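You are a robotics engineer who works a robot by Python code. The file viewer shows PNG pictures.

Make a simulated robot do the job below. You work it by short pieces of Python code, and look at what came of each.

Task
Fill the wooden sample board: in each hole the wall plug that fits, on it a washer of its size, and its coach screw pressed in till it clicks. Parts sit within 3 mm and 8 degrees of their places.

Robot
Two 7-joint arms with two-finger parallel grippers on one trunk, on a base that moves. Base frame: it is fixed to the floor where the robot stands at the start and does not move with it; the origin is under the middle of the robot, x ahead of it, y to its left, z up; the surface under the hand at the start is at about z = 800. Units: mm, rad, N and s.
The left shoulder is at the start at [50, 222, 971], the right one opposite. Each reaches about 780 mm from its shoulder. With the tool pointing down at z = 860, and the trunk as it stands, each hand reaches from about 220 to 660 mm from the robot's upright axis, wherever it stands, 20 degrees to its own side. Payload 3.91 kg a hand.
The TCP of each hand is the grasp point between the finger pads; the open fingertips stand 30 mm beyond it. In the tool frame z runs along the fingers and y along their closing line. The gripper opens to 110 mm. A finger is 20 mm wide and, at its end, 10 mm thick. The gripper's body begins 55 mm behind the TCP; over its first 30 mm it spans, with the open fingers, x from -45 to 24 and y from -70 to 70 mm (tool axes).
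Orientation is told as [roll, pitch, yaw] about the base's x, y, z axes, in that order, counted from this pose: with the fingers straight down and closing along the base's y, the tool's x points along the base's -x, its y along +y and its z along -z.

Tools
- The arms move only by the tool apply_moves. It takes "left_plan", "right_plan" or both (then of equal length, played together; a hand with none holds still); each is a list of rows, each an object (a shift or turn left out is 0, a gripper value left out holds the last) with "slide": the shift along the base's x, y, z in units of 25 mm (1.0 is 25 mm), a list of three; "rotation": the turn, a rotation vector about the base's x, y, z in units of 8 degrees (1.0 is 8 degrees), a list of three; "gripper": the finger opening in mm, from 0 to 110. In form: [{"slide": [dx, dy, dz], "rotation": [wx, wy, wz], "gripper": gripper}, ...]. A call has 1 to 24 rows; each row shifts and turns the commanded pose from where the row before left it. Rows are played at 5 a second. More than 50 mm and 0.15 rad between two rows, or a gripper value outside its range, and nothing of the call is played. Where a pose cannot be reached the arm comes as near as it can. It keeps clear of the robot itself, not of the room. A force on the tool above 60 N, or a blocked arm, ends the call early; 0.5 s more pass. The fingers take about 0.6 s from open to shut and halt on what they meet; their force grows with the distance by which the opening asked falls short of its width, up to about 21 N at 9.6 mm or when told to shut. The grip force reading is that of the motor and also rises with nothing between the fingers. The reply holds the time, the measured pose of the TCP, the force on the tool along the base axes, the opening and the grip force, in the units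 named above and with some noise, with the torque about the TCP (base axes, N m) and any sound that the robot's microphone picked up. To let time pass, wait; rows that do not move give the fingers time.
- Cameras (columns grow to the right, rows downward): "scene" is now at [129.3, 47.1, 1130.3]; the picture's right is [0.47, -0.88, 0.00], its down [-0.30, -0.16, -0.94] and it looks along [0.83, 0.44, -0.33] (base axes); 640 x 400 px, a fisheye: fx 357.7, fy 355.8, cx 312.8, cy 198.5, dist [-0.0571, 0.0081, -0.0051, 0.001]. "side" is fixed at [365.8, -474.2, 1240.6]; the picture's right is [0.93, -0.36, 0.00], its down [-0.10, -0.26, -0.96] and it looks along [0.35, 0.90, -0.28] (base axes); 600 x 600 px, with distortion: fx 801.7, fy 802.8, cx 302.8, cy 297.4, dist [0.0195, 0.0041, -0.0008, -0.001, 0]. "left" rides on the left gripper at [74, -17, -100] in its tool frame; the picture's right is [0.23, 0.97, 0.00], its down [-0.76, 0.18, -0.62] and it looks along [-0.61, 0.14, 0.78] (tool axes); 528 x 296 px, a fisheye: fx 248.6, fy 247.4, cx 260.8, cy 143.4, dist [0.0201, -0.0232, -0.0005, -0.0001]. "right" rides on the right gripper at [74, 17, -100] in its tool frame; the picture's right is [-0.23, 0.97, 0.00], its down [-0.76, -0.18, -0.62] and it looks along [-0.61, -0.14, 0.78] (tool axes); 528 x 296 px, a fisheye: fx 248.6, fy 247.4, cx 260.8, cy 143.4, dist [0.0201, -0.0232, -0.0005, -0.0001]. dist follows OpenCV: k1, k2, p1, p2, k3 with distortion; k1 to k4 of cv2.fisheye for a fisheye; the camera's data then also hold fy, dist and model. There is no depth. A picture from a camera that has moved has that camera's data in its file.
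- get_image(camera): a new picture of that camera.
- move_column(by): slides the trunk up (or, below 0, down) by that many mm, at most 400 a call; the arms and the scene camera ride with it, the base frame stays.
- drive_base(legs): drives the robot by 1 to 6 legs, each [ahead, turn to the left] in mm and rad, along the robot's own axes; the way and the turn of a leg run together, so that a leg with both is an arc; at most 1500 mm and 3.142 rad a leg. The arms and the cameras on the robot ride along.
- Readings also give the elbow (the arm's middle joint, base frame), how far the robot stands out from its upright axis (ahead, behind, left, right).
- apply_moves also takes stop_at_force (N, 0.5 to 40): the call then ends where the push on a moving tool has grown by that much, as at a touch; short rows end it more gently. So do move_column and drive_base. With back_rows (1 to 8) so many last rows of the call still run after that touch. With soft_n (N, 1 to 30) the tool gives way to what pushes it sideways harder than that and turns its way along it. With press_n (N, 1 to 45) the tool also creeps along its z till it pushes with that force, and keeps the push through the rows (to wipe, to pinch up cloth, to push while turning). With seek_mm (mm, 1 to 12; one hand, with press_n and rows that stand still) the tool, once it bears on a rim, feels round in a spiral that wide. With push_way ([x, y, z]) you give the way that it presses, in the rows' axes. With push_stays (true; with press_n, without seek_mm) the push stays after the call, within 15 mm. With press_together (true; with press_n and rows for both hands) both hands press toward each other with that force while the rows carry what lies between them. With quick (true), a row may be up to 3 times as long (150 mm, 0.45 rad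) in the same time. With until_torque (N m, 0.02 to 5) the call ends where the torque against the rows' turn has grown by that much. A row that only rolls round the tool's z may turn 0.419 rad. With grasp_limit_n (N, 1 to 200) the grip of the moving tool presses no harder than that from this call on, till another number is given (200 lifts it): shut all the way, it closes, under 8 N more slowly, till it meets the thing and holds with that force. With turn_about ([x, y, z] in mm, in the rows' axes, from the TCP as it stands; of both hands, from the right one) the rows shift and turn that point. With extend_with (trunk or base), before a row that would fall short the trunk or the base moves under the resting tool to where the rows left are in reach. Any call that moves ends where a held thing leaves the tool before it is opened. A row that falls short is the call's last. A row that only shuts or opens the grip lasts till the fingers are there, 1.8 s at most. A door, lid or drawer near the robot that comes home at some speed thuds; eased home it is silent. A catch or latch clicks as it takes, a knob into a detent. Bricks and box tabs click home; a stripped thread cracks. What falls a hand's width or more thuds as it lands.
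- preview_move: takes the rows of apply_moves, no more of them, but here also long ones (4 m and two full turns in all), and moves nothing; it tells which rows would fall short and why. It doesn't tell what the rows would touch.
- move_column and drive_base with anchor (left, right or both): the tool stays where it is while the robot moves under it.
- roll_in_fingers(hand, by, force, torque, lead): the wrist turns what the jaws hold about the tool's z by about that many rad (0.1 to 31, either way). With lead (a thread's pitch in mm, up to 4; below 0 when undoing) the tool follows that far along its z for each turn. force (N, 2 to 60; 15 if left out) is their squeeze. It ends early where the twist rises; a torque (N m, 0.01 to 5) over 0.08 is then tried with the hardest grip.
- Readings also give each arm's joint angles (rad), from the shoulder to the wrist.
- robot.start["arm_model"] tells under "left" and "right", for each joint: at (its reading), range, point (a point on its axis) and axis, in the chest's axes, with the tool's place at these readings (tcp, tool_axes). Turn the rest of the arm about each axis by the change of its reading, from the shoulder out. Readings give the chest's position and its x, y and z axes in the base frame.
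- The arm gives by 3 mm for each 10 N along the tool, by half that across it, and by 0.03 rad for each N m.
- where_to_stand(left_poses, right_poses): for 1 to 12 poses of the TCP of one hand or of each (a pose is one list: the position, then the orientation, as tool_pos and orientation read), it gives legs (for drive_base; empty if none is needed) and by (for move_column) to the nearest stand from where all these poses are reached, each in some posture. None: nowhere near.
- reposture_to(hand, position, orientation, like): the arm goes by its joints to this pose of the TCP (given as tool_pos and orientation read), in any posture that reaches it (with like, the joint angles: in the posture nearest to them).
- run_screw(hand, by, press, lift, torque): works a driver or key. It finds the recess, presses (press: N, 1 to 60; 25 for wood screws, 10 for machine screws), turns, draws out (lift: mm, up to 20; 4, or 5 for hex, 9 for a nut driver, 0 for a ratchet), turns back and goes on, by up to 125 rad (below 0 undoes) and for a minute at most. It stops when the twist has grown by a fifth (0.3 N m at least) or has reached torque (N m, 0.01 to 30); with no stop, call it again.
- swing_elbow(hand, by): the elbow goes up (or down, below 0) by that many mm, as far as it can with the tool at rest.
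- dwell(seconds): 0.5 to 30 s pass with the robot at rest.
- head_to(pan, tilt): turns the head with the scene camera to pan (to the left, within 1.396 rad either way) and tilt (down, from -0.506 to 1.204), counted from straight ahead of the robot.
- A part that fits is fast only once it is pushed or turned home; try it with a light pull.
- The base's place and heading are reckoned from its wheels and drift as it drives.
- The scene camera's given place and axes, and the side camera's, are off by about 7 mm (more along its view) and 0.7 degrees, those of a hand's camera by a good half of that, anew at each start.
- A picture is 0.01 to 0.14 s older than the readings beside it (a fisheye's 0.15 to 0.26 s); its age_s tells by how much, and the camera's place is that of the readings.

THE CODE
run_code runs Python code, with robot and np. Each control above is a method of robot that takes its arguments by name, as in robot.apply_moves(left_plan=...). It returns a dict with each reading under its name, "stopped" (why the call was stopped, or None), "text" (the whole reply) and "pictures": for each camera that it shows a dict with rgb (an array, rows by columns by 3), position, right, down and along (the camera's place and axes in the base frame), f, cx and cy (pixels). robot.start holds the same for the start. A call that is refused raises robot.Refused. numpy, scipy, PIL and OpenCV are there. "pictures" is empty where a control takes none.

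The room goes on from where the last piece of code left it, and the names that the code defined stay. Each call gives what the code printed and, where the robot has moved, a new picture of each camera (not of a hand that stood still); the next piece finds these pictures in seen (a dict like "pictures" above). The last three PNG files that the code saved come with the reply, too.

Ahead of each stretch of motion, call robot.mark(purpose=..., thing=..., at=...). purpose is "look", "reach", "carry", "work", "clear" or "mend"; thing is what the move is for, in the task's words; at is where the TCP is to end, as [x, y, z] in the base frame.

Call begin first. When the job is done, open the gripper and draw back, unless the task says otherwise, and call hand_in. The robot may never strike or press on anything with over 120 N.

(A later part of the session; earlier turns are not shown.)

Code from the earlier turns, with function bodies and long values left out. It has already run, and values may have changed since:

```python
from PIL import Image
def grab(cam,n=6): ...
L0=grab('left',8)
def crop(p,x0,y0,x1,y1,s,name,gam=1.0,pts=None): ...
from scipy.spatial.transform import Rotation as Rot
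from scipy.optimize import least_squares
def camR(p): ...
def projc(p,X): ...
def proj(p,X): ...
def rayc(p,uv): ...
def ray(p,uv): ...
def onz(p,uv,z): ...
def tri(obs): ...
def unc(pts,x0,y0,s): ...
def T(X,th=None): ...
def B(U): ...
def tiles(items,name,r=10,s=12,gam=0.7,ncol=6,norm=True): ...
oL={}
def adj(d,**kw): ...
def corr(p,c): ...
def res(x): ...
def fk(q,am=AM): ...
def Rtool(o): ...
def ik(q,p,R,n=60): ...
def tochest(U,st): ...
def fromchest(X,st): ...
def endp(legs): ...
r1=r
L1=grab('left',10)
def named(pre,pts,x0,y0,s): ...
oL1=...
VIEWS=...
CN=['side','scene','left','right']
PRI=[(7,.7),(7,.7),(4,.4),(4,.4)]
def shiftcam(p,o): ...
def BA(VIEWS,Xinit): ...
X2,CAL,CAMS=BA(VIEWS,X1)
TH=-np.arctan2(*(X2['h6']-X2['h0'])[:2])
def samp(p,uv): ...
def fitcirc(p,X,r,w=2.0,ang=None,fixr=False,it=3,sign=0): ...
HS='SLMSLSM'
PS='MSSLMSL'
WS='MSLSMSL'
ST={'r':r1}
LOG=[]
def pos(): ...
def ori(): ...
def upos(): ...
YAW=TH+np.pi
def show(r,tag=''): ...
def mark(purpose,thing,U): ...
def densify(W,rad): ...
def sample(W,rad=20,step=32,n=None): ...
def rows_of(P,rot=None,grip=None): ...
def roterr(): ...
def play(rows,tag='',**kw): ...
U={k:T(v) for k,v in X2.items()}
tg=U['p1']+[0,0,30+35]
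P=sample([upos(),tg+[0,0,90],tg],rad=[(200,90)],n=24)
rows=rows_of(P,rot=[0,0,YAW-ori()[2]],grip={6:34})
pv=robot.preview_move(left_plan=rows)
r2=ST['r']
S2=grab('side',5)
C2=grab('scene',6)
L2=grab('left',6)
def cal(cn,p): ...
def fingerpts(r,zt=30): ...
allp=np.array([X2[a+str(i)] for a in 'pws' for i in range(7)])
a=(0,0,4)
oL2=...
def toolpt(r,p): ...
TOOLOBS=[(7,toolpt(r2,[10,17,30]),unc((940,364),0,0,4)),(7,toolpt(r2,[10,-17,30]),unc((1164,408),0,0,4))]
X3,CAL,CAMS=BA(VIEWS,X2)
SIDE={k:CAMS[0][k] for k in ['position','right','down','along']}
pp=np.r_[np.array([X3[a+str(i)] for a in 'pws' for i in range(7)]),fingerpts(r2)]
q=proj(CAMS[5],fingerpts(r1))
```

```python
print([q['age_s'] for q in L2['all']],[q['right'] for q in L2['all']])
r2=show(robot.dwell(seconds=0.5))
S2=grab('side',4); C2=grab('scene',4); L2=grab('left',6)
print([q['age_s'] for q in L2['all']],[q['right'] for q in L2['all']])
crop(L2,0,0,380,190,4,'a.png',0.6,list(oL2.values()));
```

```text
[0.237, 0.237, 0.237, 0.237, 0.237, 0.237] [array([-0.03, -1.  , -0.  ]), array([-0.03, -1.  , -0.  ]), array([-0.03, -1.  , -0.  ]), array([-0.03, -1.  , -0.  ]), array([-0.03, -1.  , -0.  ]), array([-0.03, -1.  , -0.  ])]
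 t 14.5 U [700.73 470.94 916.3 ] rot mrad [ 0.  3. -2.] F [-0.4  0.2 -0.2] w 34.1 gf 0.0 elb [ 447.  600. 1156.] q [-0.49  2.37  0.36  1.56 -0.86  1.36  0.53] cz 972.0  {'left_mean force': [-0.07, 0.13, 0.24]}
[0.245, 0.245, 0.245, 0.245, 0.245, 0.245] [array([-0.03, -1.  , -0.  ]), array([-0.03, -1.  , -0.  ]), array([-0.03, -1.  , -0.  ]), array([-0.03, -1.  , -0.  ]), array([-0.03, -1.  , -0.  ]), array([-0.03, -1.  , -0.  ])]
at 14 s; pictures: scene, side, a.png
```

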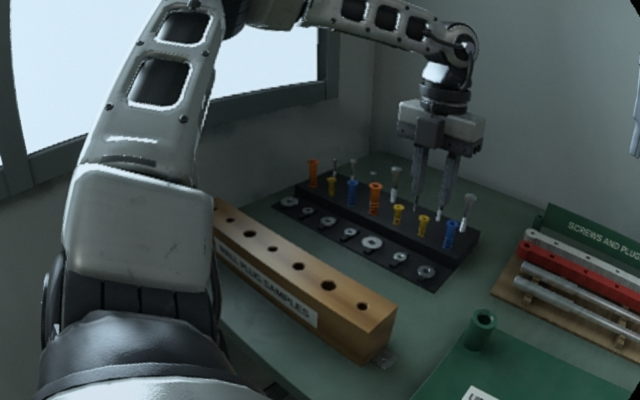

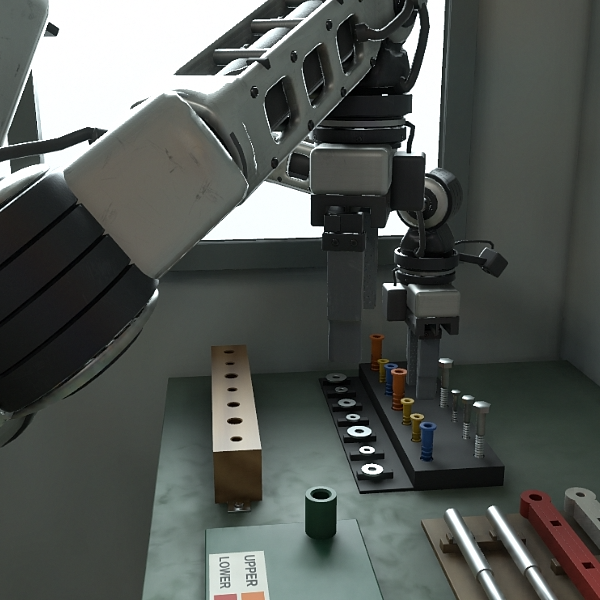

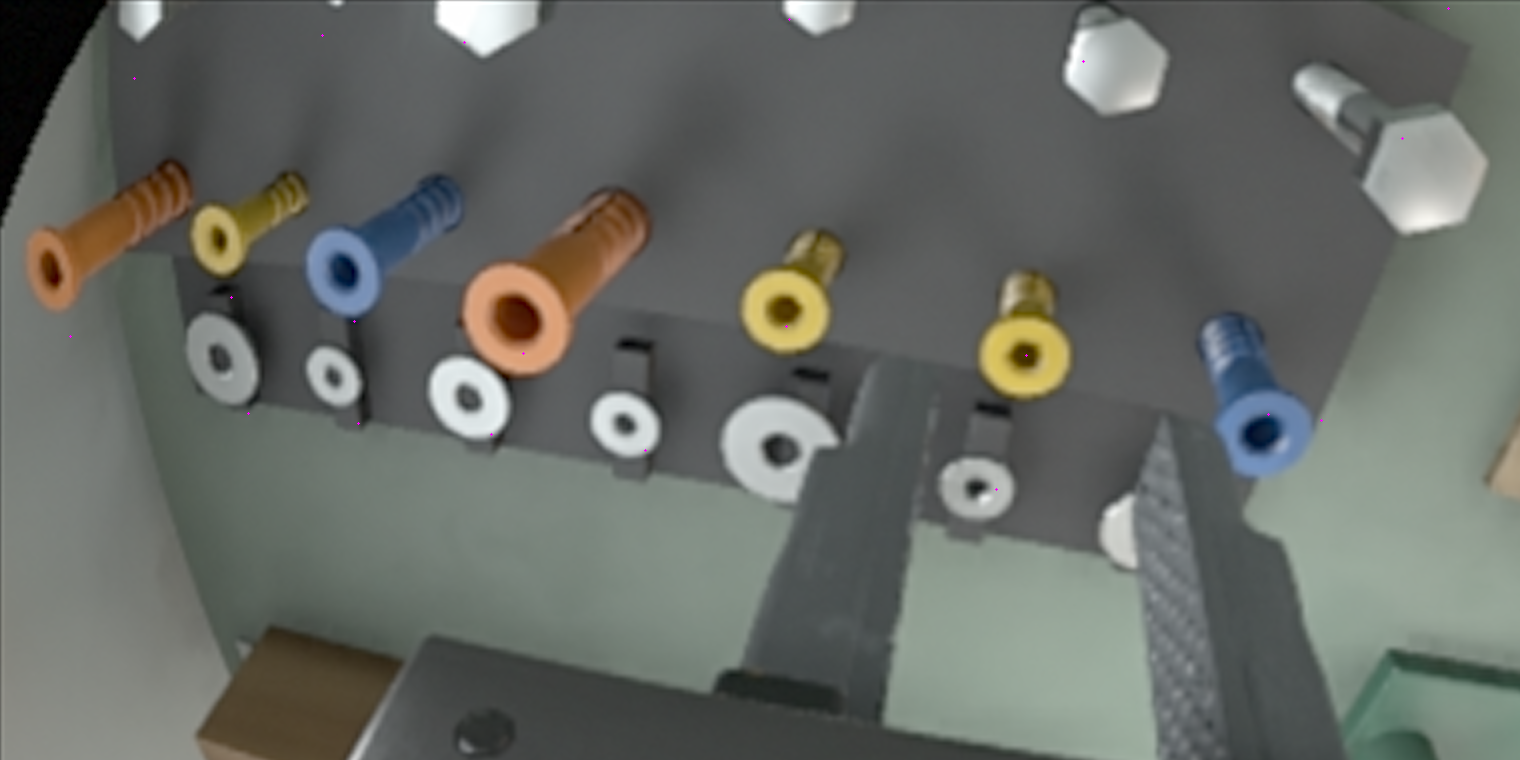

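```python
a=(0,0,4)
oL2={**named('p',[(1262,432),(1025,356),(785,310),(517,318),(344,271),(219,239),(52,268)],*a),
 **named('w',[None,(977,488),(780,449),(625,425),(469,398),(334,376),(222,358)],*a),
 **named('s',[(1424,171),(1116,66)],*a),**named(['rn1','bn1','bb1'],[(1471,47),(197,735),(271,627)],*a)}
VIEWS[7]=('left',L2,oL2,0)
TOOLOBS=[(L2,r2,[10,17,30],unc((960,277),195,75,10)),(L2,r2,[-10,17,30],unc((880,520),195,75,10)),(L2,r2,[10,-17,30],unc((400,170),195,75,10)),
 (L1,r1,[10,-55,30],unc((480,113),135,70,12)),(L1,r1,[-10,-55,30],unc((466,440),135,70,12)),(L1,r1,[10,55,30],unc((235,125),325,105,12)),(L1,r1,[-10,55,30],unc((100,395),325,105,12))]
def BA(VIEWS,Xinit,sp_=0.5,sr_=0.002,verbose=True):
    keys=sorted({k for v in VIEWS for k in v[2]});ki={k:i for i,k in enumerate(keys)};nv=len(VIEWS);n0=27+6*nv
    def cam(x,j):
        cn,p,o,pre=VIEWS[j];i=CN.index(cn)
        q=corr(p,x[6*i:6*i+6]+x[27+6*j:33+6*j]);return shiftcam(q,x[24:27]) if pre else q
    def tres(x): return np.array([proj(corr(p,x[12:18]),toolpt(r_,t))-o for p,r_,t,o in TOOLOBS])
    def res(x):
        X=x[n0:].reshape(-1,3);r=[]
        for j,(cn,p,o,pre) in enumerate(VIEWS):
            sg=np.array([0.2 if (k[0] in 'hpw' and k[1].isdigit()) else 0.5 for k in o])[:,None]
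            r.append(((proj(cam(x,j),X[[ki[k] for k in o]])-np.array(list(o.values())))/sg).ravel())
            d=x[27+6*j:33+6*j];r.append(d[:3]/sp_);r.append(d[3:]/sr_)
        for i,(sp,sr) in enumerate(PRI):
            c=x[6*i:6*i+6];r.append(c[:3]/(sp*.7));r.append(c[3:]/np.radians(sr*.7))
        r.append(x[24:27]/[8,8,0.02]);r.append(tres(x).ravel()/1.0)
        zs=X[[ki['h%d'%i] for i in range(7)],2];r.append((zs-zs.mean())/0.2)
        zs=X[[ki[k] for k in ['t0','t1','bb0','bb1']],2];r.append((zs-zs.mean())/0.5)
        return np.concatenate(r)
    xs=np.r_[np.tile([1,1,1,.002,.002,.002],4),1,1,.002,np.tile([1,1,1,.002,.002,.002],nv),np.ones(3*len(keys))]
    sol=least_squares(res,np.r_[np.zeros(n0),np.array([Xinit[k] for k in keys]).ravel()],x_scale=xs,max_nfev=20)
    sol=least_squares(res,sol.x,loss='soft_l1',f_scale=2,x_scale=xs,max_nfev=20)
    x=sol.x;print('rms',np.sqrt(np.mean(sol.fun**2)));sc=[1,1,1,57.3,57.3,57.3]
    print(x[:24].reshape(4,6)*sc,x[24:27]*[1,1,57.3]);print(x[27:n0].reshape(-1,6)*sc);print(tres(x).T)
    return dict(zip(keys,x[n0:].reshape(-1,3))),dict(zip(CN,x[:24].reshape(4,6))),[cam(x,j) for j in range(nv)]
X3,CAL,CAMS=BA(VIEWS,X2)
SIDE={k:CAMS[0][k] for k in ['position','right','down','along']}
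for k in ['h0','h6','p0','p1','p6','w1','s0','t0','wo']: print(k,T(X3[k]))
pp=np.r_[np.array([X3[a+str(i)] for a in 'pws' for i in range(7)]),fingerpts(r2)]
crop(L2,195,75,335,150,10,'a.png',0.6,proj(CAMS[7],pp))
Image.fromarray(np.hstack([crop(S2,395,360,450,420,12,None,0.6,proj(CAMS[0],pp)),crop(C2,400,165,460,225,12,None,0.6,proj(CAMS[4],pp))])).save('c.png')
```

```text
rms 21.697328295660288
[[  1.27   4.88   4.61  -0.08  -0.11   0.58]
 [  4.19   7.36 -10.09  -0.22   0.58  -0.27]
 [  2.22  -2.67  -1.15  -0.09  -0.09  -0.39]
 [ -0.49   0.53   5.3    0.25  -0.22  -0.09]] [-3.61  1.13 -0.15]
[[-0.03  0.03  0.05 -0.01  0.01  0.01]
 [-0.04 -0.3  -0.17  0.11 -0.06  0.03]
 [-0.34 -0.61  0.54  0.19 -0.13  0.03]
 [ 0.35  0.13 -0.1   0.01  0.18  0.08]
 [ 0.06  0.4   0.13 -0.1   0.1  -0.06]
 [-2.34 -0.29 -0.77  0.43 -0.35 -0.18]
 [-0.35 -0.14  0.23  0.02 -0.34 -0.09]
 [ 5.69 -0.73  1.92 -0.46  0.7   0.04]]
[[ 1.16 -0.16  0.99 -3.24 -3.3   2.15  1.37]
 [-0.8   1.32 -2.1   0.47  1.53  1.48  2.84]]
h0 [486.36 420.95 852.95]
h6 [485.93 693.64 853.02]
p0 [695.23 419.48 856.07]
p1 [694.8  465.02 845.95]
p6 [694.52 692.49 865.59]
w1 [636.78 464.96 807.63]
s0 [754.98 419.61 876.97]
t0 [397.26 779.97 784.14]
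wo [836.79 755.63 950.07]
at 14 s; pictures: a.png, c.png
```

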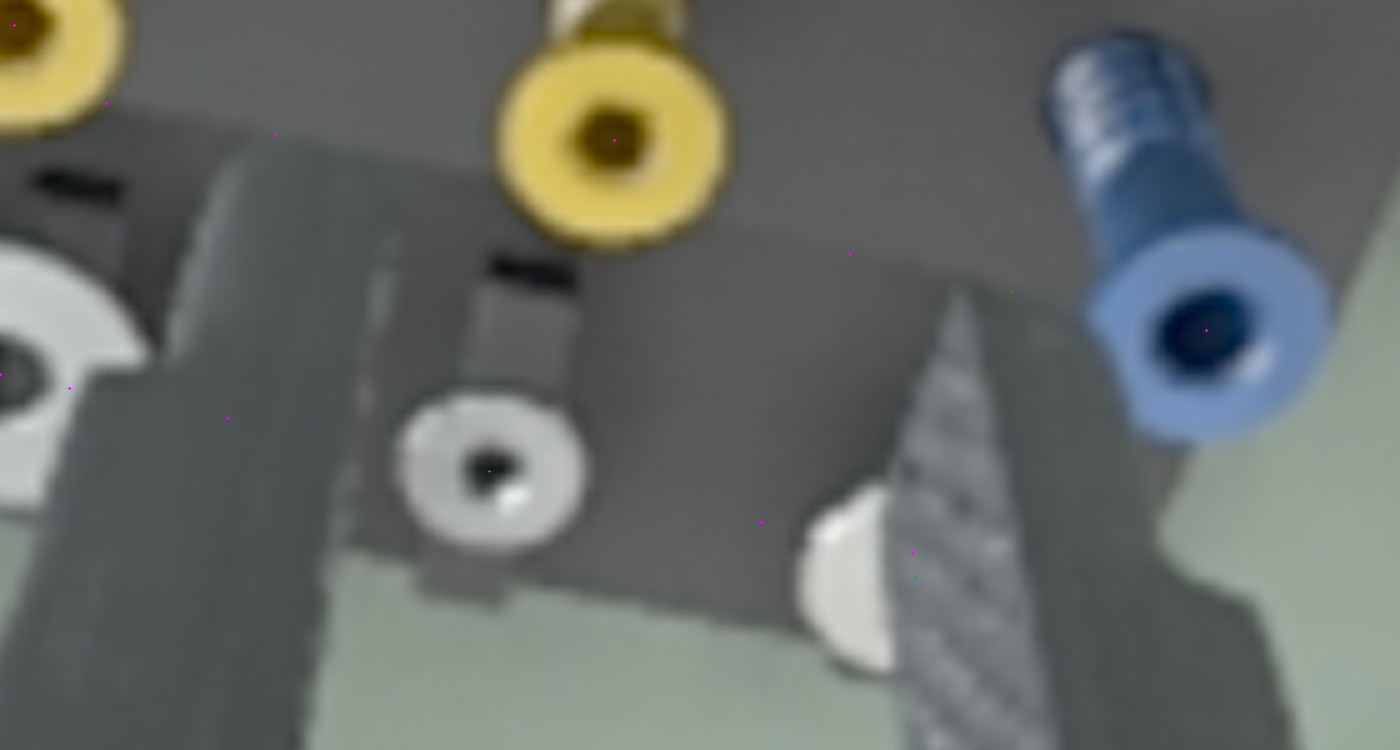

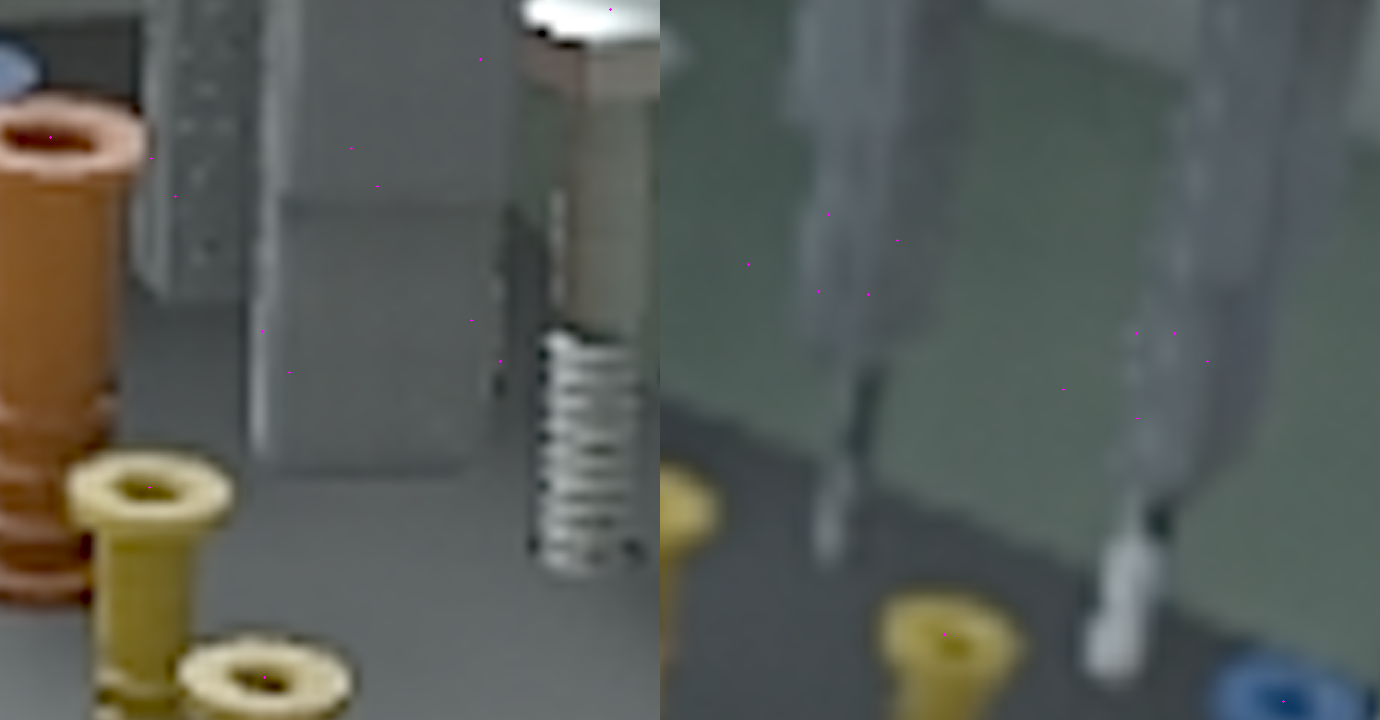

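```python
oL2['bf1']=oL2.pop('bn1');oL2.pop('bb1')
X3,CAL,CAMS=BA(VIEWS,X2)
SIDE={k:CAMS[0][k] for k in ['position','right','down','along']}
for k in ['h0','h6','p0','p1','p6','w1','s0','t0','wo']: print(k,T(X3[k]))
pp=np.r_[np.array([X3[a+str(i)] for a in 'pws' for i in range(7)]),fingerpts(r2)]
crop(L2,195,75,335,150,10,'a.png',0.6,proj(CAMS[7],pp))
Image.fromarray(np.hstack([crop(S2,395,360,450,420,12,None,0.6,proj(CAMS[0],pp)),crop(C2,400,165,460,225,12,None,0.6,proj(CAMS[4],pp))])).save('c.png')
```

```text
rms 0.5910739903270738
[[-3.13  0.02  4.42  0.04  0.09  0.13]
 [ 1.79  5.39 -7.93  0.28  0.4  -0.57]
 [ 1.06 -1.58 -6.34 -0.13  0.29 -0.34]
 [ 2.75  0.09  1.79 -0.05  0.09  0.13]] [-1.53  2.16 -0.06]
[[-0.03  0.    0.04  0.    0.    0.01]
 [ 0.    0.34 -0.13  0.01 -0.02 -0.  ]
 [ 0.    0.13 -0.05 -0.03 -0.03 -0.01]
 [ 0.08  0.11  0.07 -0.04  0.06  0.05]
 [ 0.02 -0.28  0.06  0.    0.04 -0.03]
 [ 0.02 -0.1  -0.13 -0.01  0.07 -0.04]
 [ 0.   -0.1  -0.02  0.04 -0.04 -0.03]
 [ 0.22 -0.08  0.01  0.02  0.05 -0.  ]]
[[ 0.31 -0.74  2.15 -0.14 -0.49 -0.5  -0.84]
 [-1.29 -0.01 -2.2   0.58  0.8   0.48  1.15]]
h0 [487.84 427.34 857.72]
h6 [487.18 702.01 857.74]
p0 [697.62 427.6  861.79]
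p1 [697.28 473.27 851.76]
p6 [696.99 702.55 871.57]
w1 [639.4  473.32 812.84]
s0 [757.3  427.69 883.4 ]
t0 [398.61 765.97 797.81]
wo [843.11 776.12 955.38]
at 14 s; pictures: a.png, c.png
```

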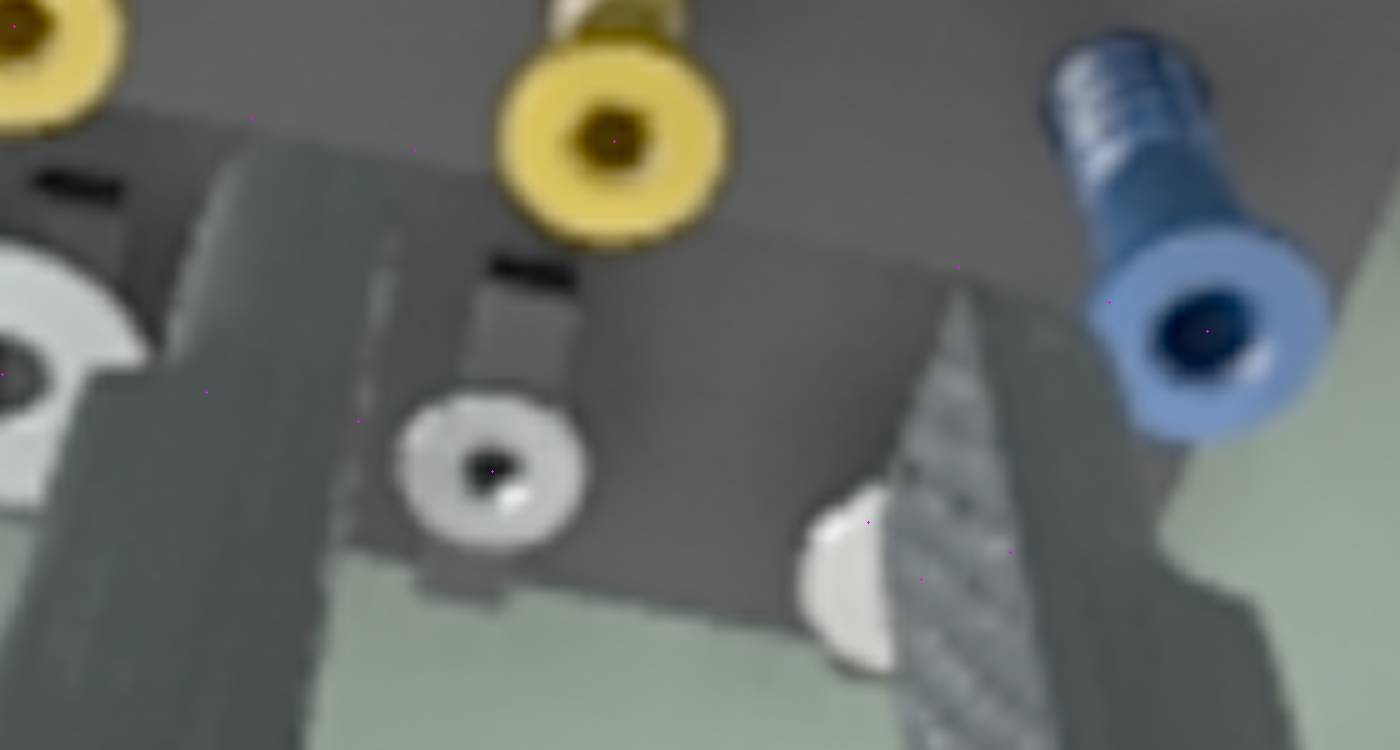

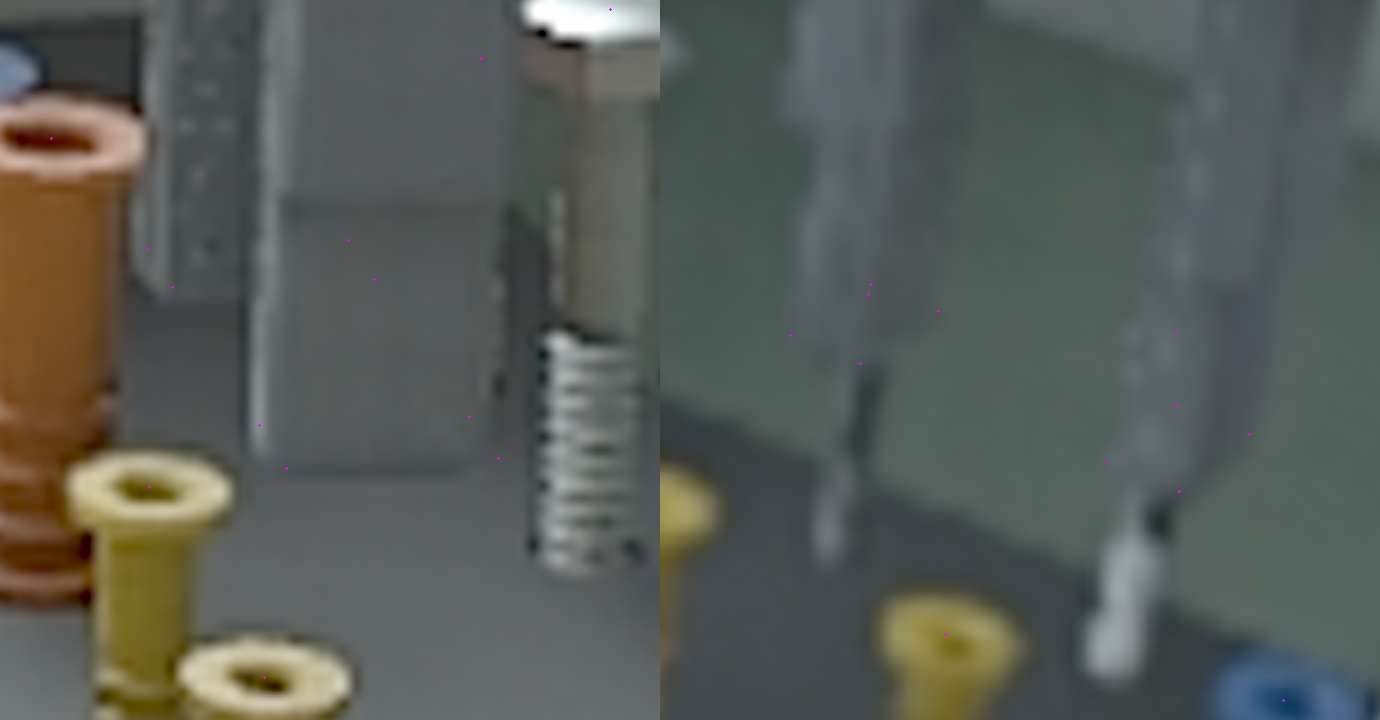

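```python
U={k:T(v) for k,v in X3.items()}
tg=U['p1']+[0.5,0,0.4-3.5+30]
mark('reach','small wall plug',tg)
P=sample([upos(),tg+[0,0,18],tg],rad=15,n=5)
rows=rows_of(P,rot=roterr())+[{'gripper':0}]
r=play(rows,'grip p1')
def look(n=3,cams=('side','scene','left')):
    out={c:cal(c,grab(c,n)) for c in cams};out['r']=ST['r'];return out
def view(V,Uc,name='a.png',pts=None,R=(40,32,80),gam=0.65,size=520):
    ims=[]
    for c,rr in zip(('side','scene','left'),R):
        if c not in V: continue
        q=proj(V[c],B(Uc));s=size/(2*rr)
        ims.append(crop(V[c],q[0]-rr,q[1]-rr,q[0]+rr+1e-3,q[1]+rr+1e-3,s,None,gam,None if pts is None else proj(V[c],B(pts)))[:size,:size])
    im=np.hstack(ims)
    if name: Image.fromarray(im).save(name)
    return im
V=look();view(V,upos()-[0,0,35]);
```

```text
grip p1 t 16.2 U [697.68 473.44 878.2 ] rot mrad [-1. -2.  2.] F [-0.7  0.   0.6] w 14.9 gf 21.6 elb [ 452.  607. 1146.] q [-0.52  2.34  0.33  1.63 -0.91  1.25  0.56] cz 972.0  {"left joints allow a turn about the tool's z of": [3.665, -2.618]}
at 16 s; pictures: scene, left, side, a.png
```

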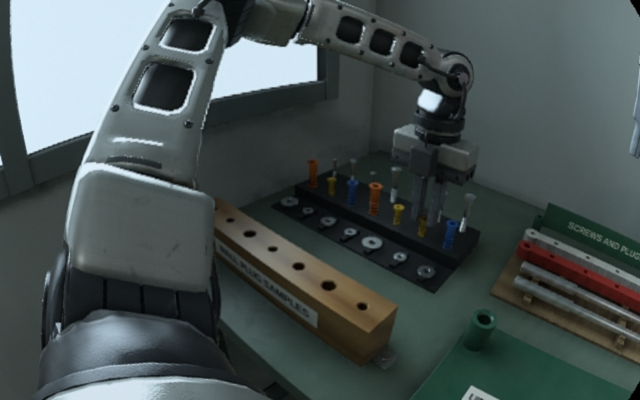

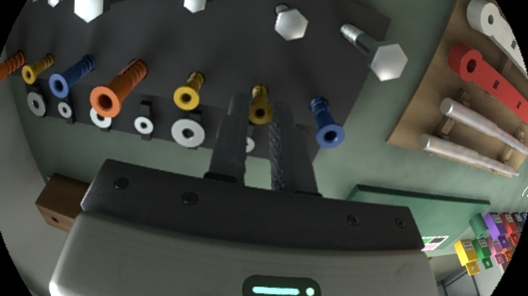

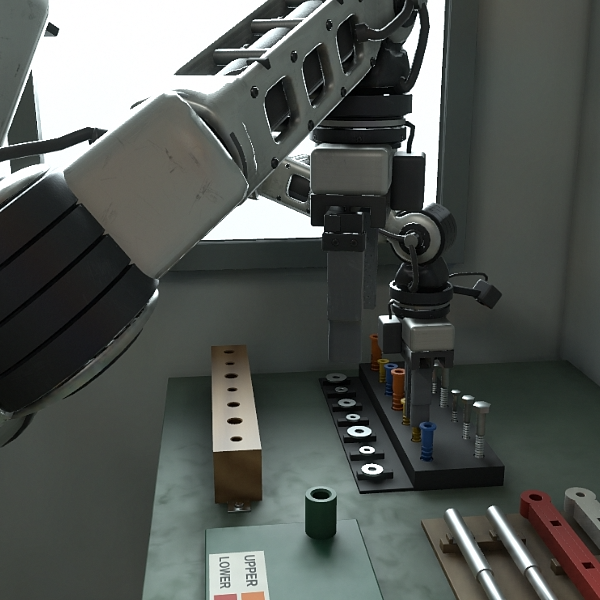

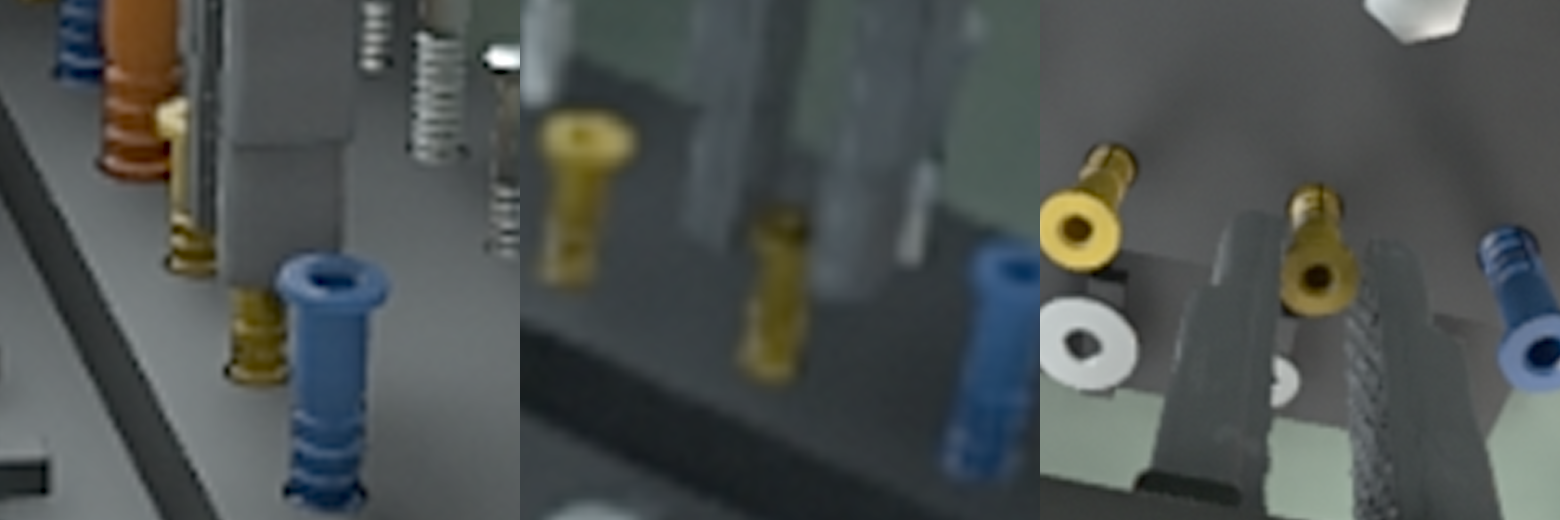

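```python
Vg1=V
tg=U['h0']+[0.5,0,0];tg[2]=943
mark('carry','small wall plug',tg)
a=upos()
P=sample([a,a+[0,0,24],[a[0],a[1],965],[tg[0],tg[1],965],tg],rad=[0,(60,70),(70,22)],step=38)
r=play(rows_of(P)+[{}],'over h0')
V=look(4);view(V,upos()-[0,0,60],pts=[U['h0'],upos()-[0,0,30],upos()-[0,0,66]],R=(45,50,80));
```

```text
over h0 t 19.1 U [487.   426.76 943.  ] rot mrad [-1. -2.  2.] F [ 0.1 -0.2 -0.3] w 14.9 gf 21.2 elb [ 333.  671. 1146.] q [ 0.15  2.17  0.35  2.34 -0.81  1.48  1.07] cz 971.3  {"left joints allow a turn about the tool's z of": [4.363, -2.269]}
at 19 s; pictures: scene, left, side, a.png
```

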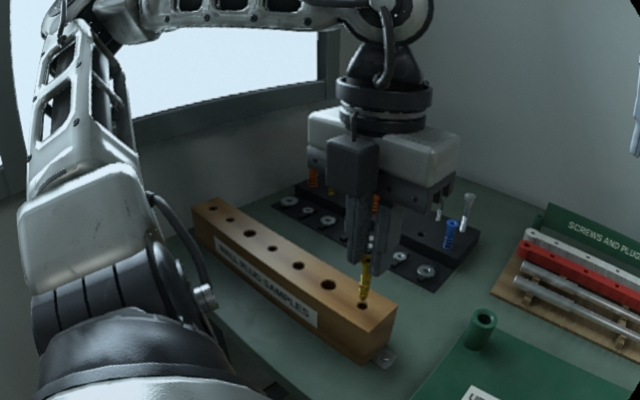

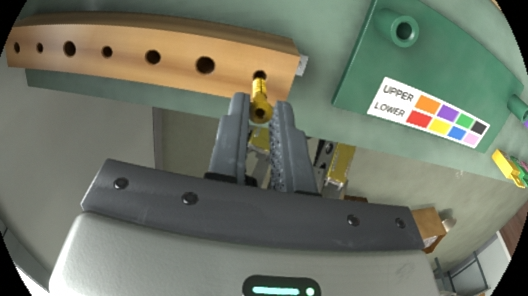

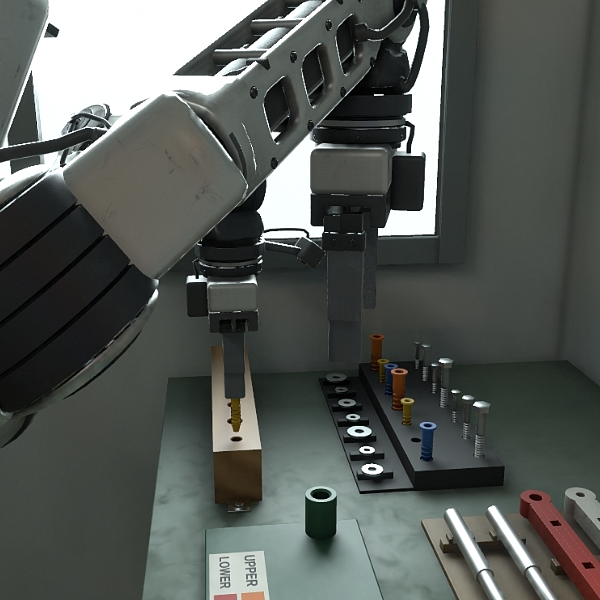

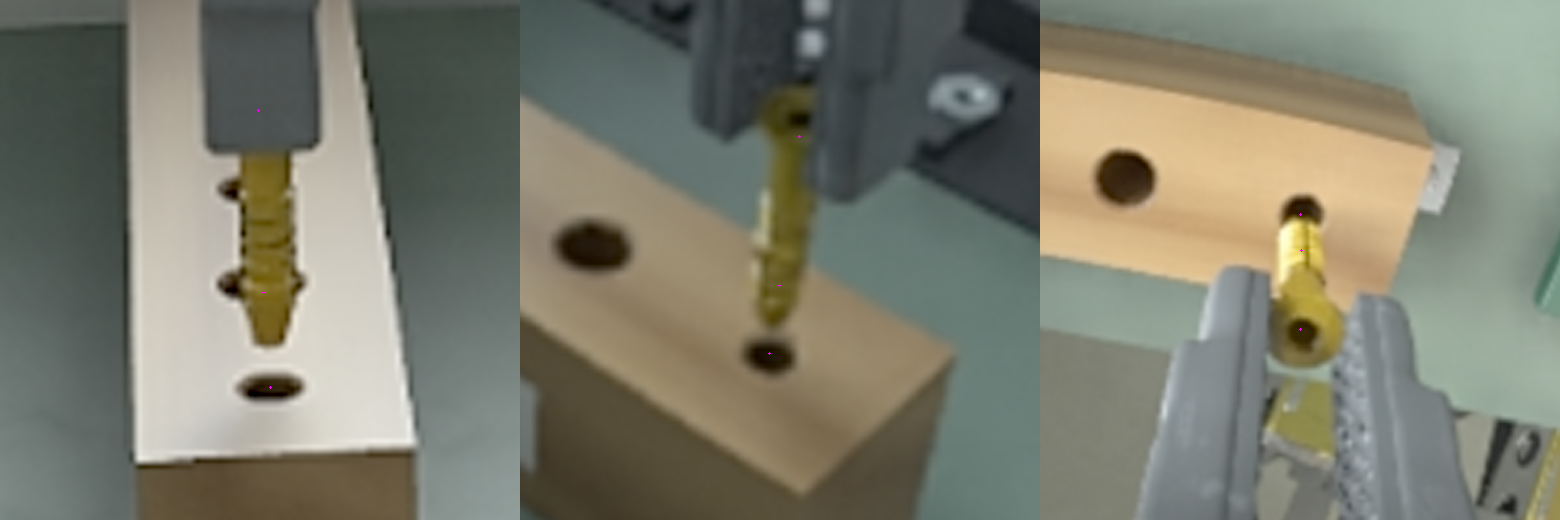

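```python
Vh0=V
def axis(Uc,h=60,st=3): return np.array([np.array(Uc)+[0,0,z] for z in np.arange(0,h,st)])
view(V,U['h0']+[0,0,22],pts=axis(U['h0']),R=(30,30,40));
def autoobs(p,names,emax=0.2,verbose=False):
    o={}
    for k in names:
        i=int(k[1]);rad={'h':dict(S=5.5,M=6.5,L=8)[HS[i]],'p':dict(S=8,M=9,L=10.5)[PS[i]],'w':dict(S=9,M=12,L=15)[WS[i]]}[k[0]]
        X=B(U[k]);q=proj(p,X)
        if not(8<q[0]<p['rgb'].shape[1]-8 and 8<q[1]<p['rgb'].shape[0]-8): continue
        Y,rr,e=fitcirc(p,X,rad,w=2.5)
        if verbose: print(k,T(Y-X)[:2],round(2*rr,1),round(e,2))
        if e<emax and abs(rr-rad)<0.9: o[k]=proj(p,Y)
    return o
oh=autoobs(V['left'],['h%d'%i for i in range(1,7)],verbose=True)
og=autoobs(Vg1['left'],['p0','p1','p2','p3','p4','p5','w2','w3','w6'],verbose=True)
```

```text
h1 [ 0.4  -0.64] 15.5 0.08
h2 [ 0.56 -1.18] 13.1 0.12
h3 [ 0.38 -1.76] 10.5 0.13
h4 [ 0.1  -1.29] 16.5 0.2
h5 [ 0.44 -2.37] 10.4 0.1
h6 [ 0.49 -2.77] 12.5 0.13
p0 [1.39 0.95] 12.7 0.45
p1 [-0.39  0.83] 14.4 1.18
p2 [ 0.91 -0.27] 11.6 0.94
p3 [-1.06 -0.55] 19.2 1.38
p4 [ 0.38 -2.08] 13.9 0.5
p5 [ 1.25 -1.33] 12.3 0.43
w2 [ 2.3  -2.31] 30.1 0.09
w3 [ 2.92 -2.2 ] 18.3 0.06
w6 [ 2.97 -2.52] 30.1 0.08
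at 19 s; pictures: a.png
```

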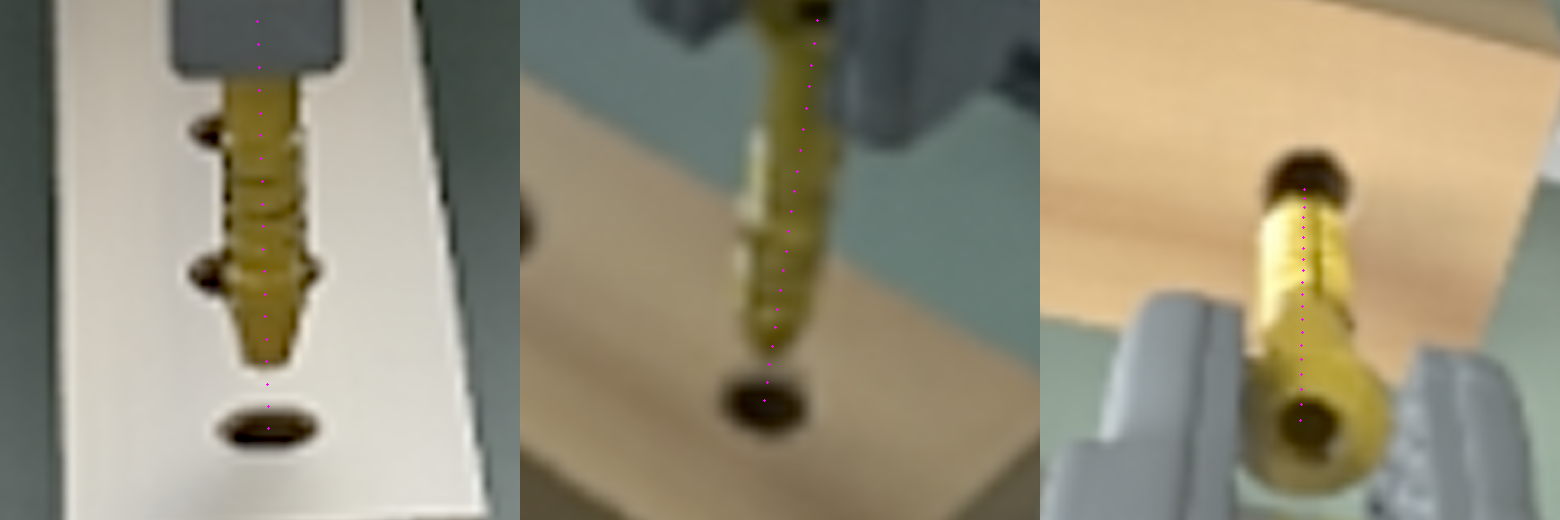

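```python
allU=np.array([U[a+str(i)] for a in 'hpws' for i in range(7)])
crop(Vg1['left'],0,0,420,190,3.6,'a.png',0.6,proj(Vg1['left'],B(allU)))
crop(V['left'],0,0,420,190,3.6,'b.png',0.8,proj(V['left'],B(allU)))
for VV in (Vg1,Vh0):
    p=VV['left']['all'][0];r=VV['r'];print((p['position']-r['left_tool_pos'])@Rtool(r['left_orientation']),p['age_s'],r['chest position'],r['robot x, y, heading'],VV['scene']['position'])
print(r['text'])
```

```text
[  74.21  -15.34 -100.17] 0.244 [224.4, 187.5, 972.0] [225.2, 186.9, -0.532] [ 338.39  209.02 1113.87]
[  73.72  -17.59 -100.17] 0.233 [224.4, 187.6, 971.3] [225.2, 186.9, -0.532] [ 338.29  209.12 1113.16]
time: 19.1
left_tool_pos: [580.4, 287.1, 943.0]
left_orientation: [0.001, 0.002, 2.883]
left_force: [0.1, -0.2, -0.3]
left_torque: [0.0, 0.0, -0.04]
left_grip_width: 14.9
left_grip_force: 21.2
left_joint angles: [0.148, 2.175, 0.347, 2.342, -0.805, 1.477, 1.072]
left_elbow: [494.5, 562.6, 1146.4]
right_tool_pos: [593.6, 19.8, 1091.5]
right_orientation: [0.001, 0.0, -0.535]
right_force: [0.0, 0.8, 0.9]
right_torque: [-0.01, 0.0, 0.0]
right_grip_width: 109.7
right_grip_force: 0.0
right_joint angles: [2.213, -0.056, -1.41, 0.948, 2.066, -2.012, 1.169]
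right_elbow: [376.4, -118.9, 1148.7]
left joints allow a turn about the tool's z of: [4.363, -2.269]
trunk travel left (down, up): [-213.0, 270.0]
robot x, y, heading: [225.2, 186.9, -0.532]
stands out: [446.0, 293.0, 537.0, 293.0]
chest position: [224.4, 187.6, 971.3]
chest axes: [[0.8611, -0.5084, 0.0001], [0.5084, 0.8611, -0.0001], [0.0, 0.0001, 1.0]]
head pan, tilt: [1.051, 0.499]
at 19 s; pictures: a.png, b.png
```

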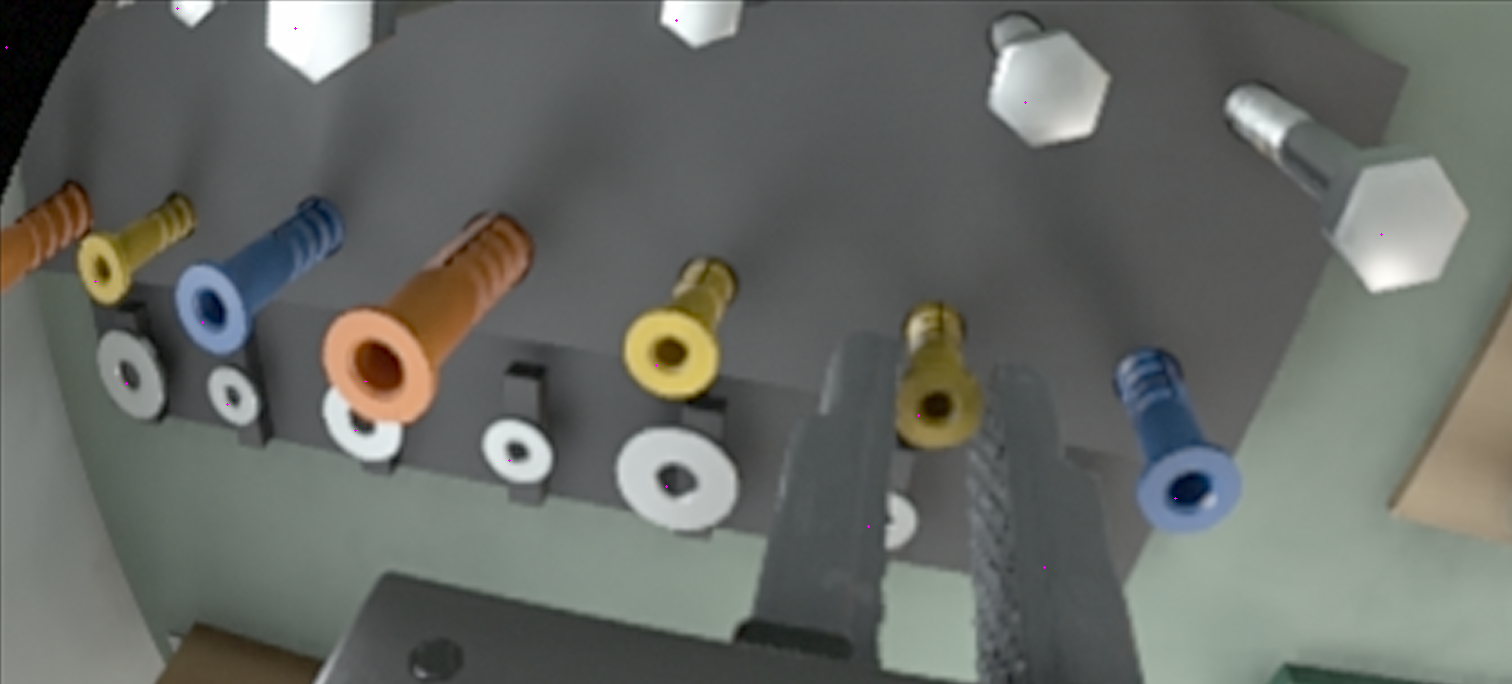

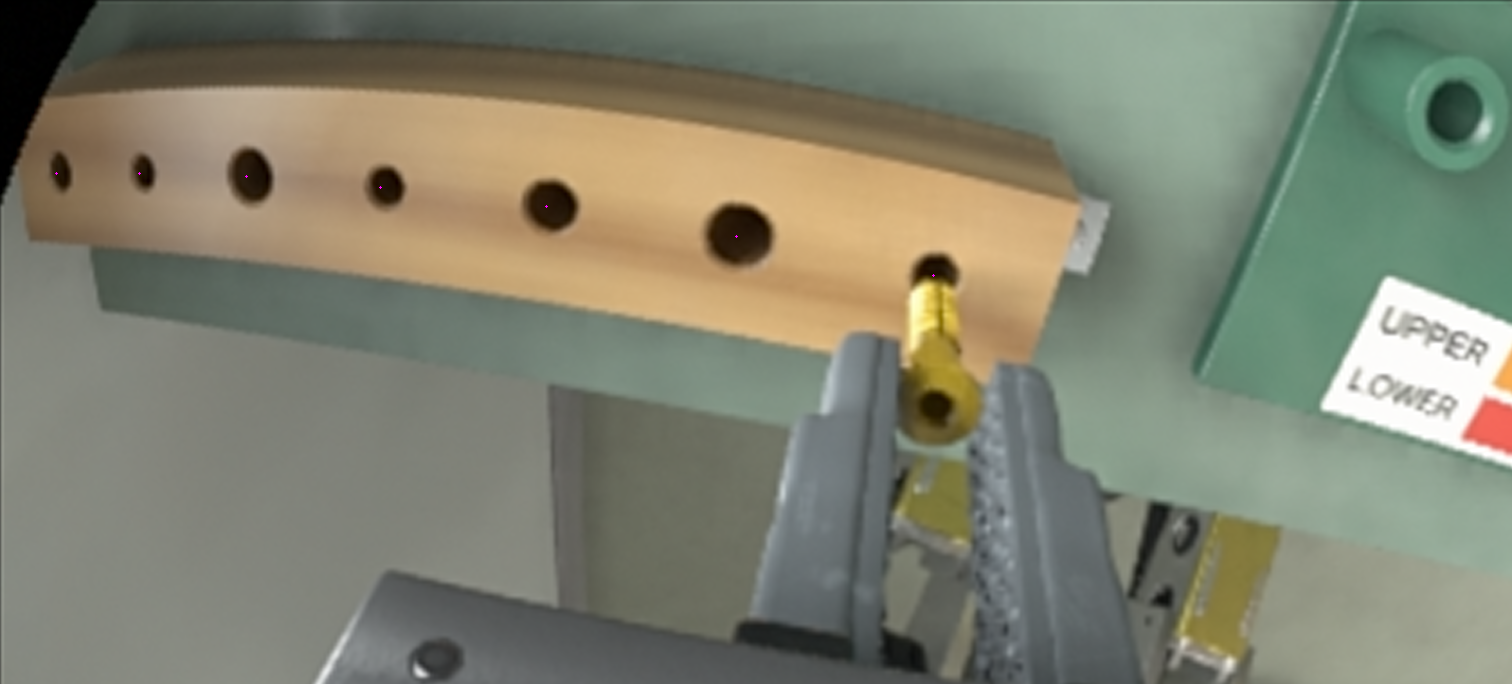

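```python
MR=np.array([[0.2273,0.9738,0],[-0.7612,0.178,-0.6235],[-0.6073,0.1414,0.7818]]).T
u_,_,vt=np.linalg.svd(MR);MR=u_@vt
def fromtool(p,r):
    Rt=Rtool(r['left_orientation']);q=dict(p);q['position']=np.array(r['left_tool_pos'])+Rt@[74,-17,-100];q['right'],q['down'],q['along']=(Rt@MR).T;return q
for p,r_ in [(L0,robot.start),(L1,r1),(L2,r2),(Vg1['left'],Vg1['r']),(Vh0['left'],Vh0['r'])]:
    p=p['all'][0];q=fromtool(p,r_);print(p['position']-q['position'],1000*Rot.from_matrix(camR(p)@camR(q).T).as_rotvec())
a=(0,0,3.6)
og={**named('p',[(1189,489),None,(671,353),(379,364),(213,306),(104,268)],*a),**named('w',[None,None,(677,479),(517,451),None,(234,396),(131,374)],*a),**named('s',[(1401,224),(1049,88)],*a),**named(['rn1'],[(1411,66)],*a)}
oh.update(named(['bn0','bn1','bb1','post','g0'],[None,(1080,203),(1052,139),(1454,113),None],*a))
VIEWS[2]=('left',fromtool(L0,robot.start),oL,1);VIEWS[5]=('left',fromtool(L1,r1),oL1,0);VIEWS[7]=('left',fromtool(L2,r2),oL2,0)
VIEWS=VIEWS[:8]+[('left',fromtool(Vg1['left'],Vg1['r']),og,0),('left',fromtool(Vh0['left'],Vh0['r']),oh,0)]
TOOLOBS=[(fromtool(p,r_),r_,t,o) for p,r_,t,o in TOOLOBS]
X4,CAL,CAMS=BA(VIEWS,X3,0.6,0.003)
SIDE={k:CAMS[0][k] for k in ['position','right','down','along']}
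for k in ['h0','h6','p0','p1','p6','w1','s0','t0','wo']: print(k,T(X4[k]))
```

```text
[-0.78 -0.87  0.56] [0.76 0.94 1.  ]
[ 0.09 -0.34  0.56] [-3.48  0.11 -0.3 ]
[-1.07  1.57  0.72] [ 0.99  0.61 -0.16]
[-0.22 -1.66  0.17] [-1.14 -2.86  0.17]
[-0.12  0.64  0.17] [ 0.57 -3.07 -1.13]
rms 0.6065365518228115
[[-3.07  0.52  2.31  0.05  0.18  0.15]
 [ 1.8   5.79 -8.41  0.28  0.44 -0.52]
 [ 0.14 -0.37 -6.8  -0.01  0.23 -0.32]
 [ 2.16  0.41  2.03 -0.03  0.05  0.17]] [-2.88  2.12 -0.02]
[[-0.04  0.01  0.03  0.01  0.02  0.02]
 [ 0.15  0.33 -0.02  0.03  0.03 -0.01]
 [ 0.16  0.02 -0.23 -0.    0.08  0.04]
 [ 0.08  0.11  0.19 -0.07  0.06  0.09]
 [-0.12 -0.24 -0.08  0.    0.02 -0.04]
 [ 0.03 -0.23 -0.1  -0.11  0.01 -0.1 ]
 [ 0.02 -0.09 -0.1   0.06 -0.04 -0.02]
 [-0.   -0.67  0.26 -0.11  0.03  0.02]
 [ 0.29  0.61  0.39  0.24  0.1  -0.11]
 [ 0.05 -0.24 -1.13  0.15 -0.    0.02]]
[[-0.75 -1.68  1.26  0.47  0.06 -0.18 -0.46]
 [-0.34  0.85 -1.12  0.33  0.6  -0.02  0.7 ]]
h0 [487.81 427.19 856.94]
h6 [487.4  702.78 856.96]
p0 [698.08 427.33 861.03]
p1 [697.86 473.09 850.93]
p6 [697.88 703.16 870.8 ]
w1 [639.82 473.22 811.9 ]
s0 [757.98 427.12 882.81]
t0 [398.65 766.7  797.03]
wo [844.49 776.77 954.87]
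at 19 s; pictures: none, as the robot has not moved
```

```python
U={k:T(v) for k,v in X4.items()}
def cal(cn,p):
    if cn=='side': return {**p,**SIDE}
    if cn=='left': p=fromtool(p,ST['r'])
    return corr(p,CAL[cn])
a=upos();tg=np.array([a[0]+0.3,a[1]+0.3,884.5])
mark('work','small wall plug',tg+[0,0,2])
r=play(rows_of(np.linspace(a,tg,13)),'insert',stop_at_force=8)
print(r['text'][:200])
V=look(3);view(V,U['h0']+[0,0,5],R=(30,30,50));
```

```text
insert t 21.7 U [486.86 427.66 902.4 ] rot mrad [-2. -2.  2.] F [ 0.7 -0.7  0.3] w 14.9 gf 21.3 elb [ 349.  676. 1135.] q [ 0.1   2.15  0.27  2.43 -0.92  1.37  1.12] cz 971.2 STOP:stopped in row 10 (left hand): the force on the tool changed by as much as was asked; the commanded pose now lies on the row's line, as far along as the tool got {"left joints allow a turn about the tool's z of": [4.363, -2.094], 'stopped in row 10 (left hand)': "the force on the tool changed by as much as was asked; the commanded pose now lies on the row's line, as far along as the tool got"}
time: 21.7
left_tool_pos: [580.5, 288.0, 902.4]
left_orientation: [0.002, 0.002, 2.883]
left_force: [0.5, -0.9, 0.3]
left_torque: [-0.01, 0.03, 0.0]
left_grip_width: 14.9
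left_grip_force: 21.3
left_jo
at 22 s; pictures: scene, left, side, a.png
```

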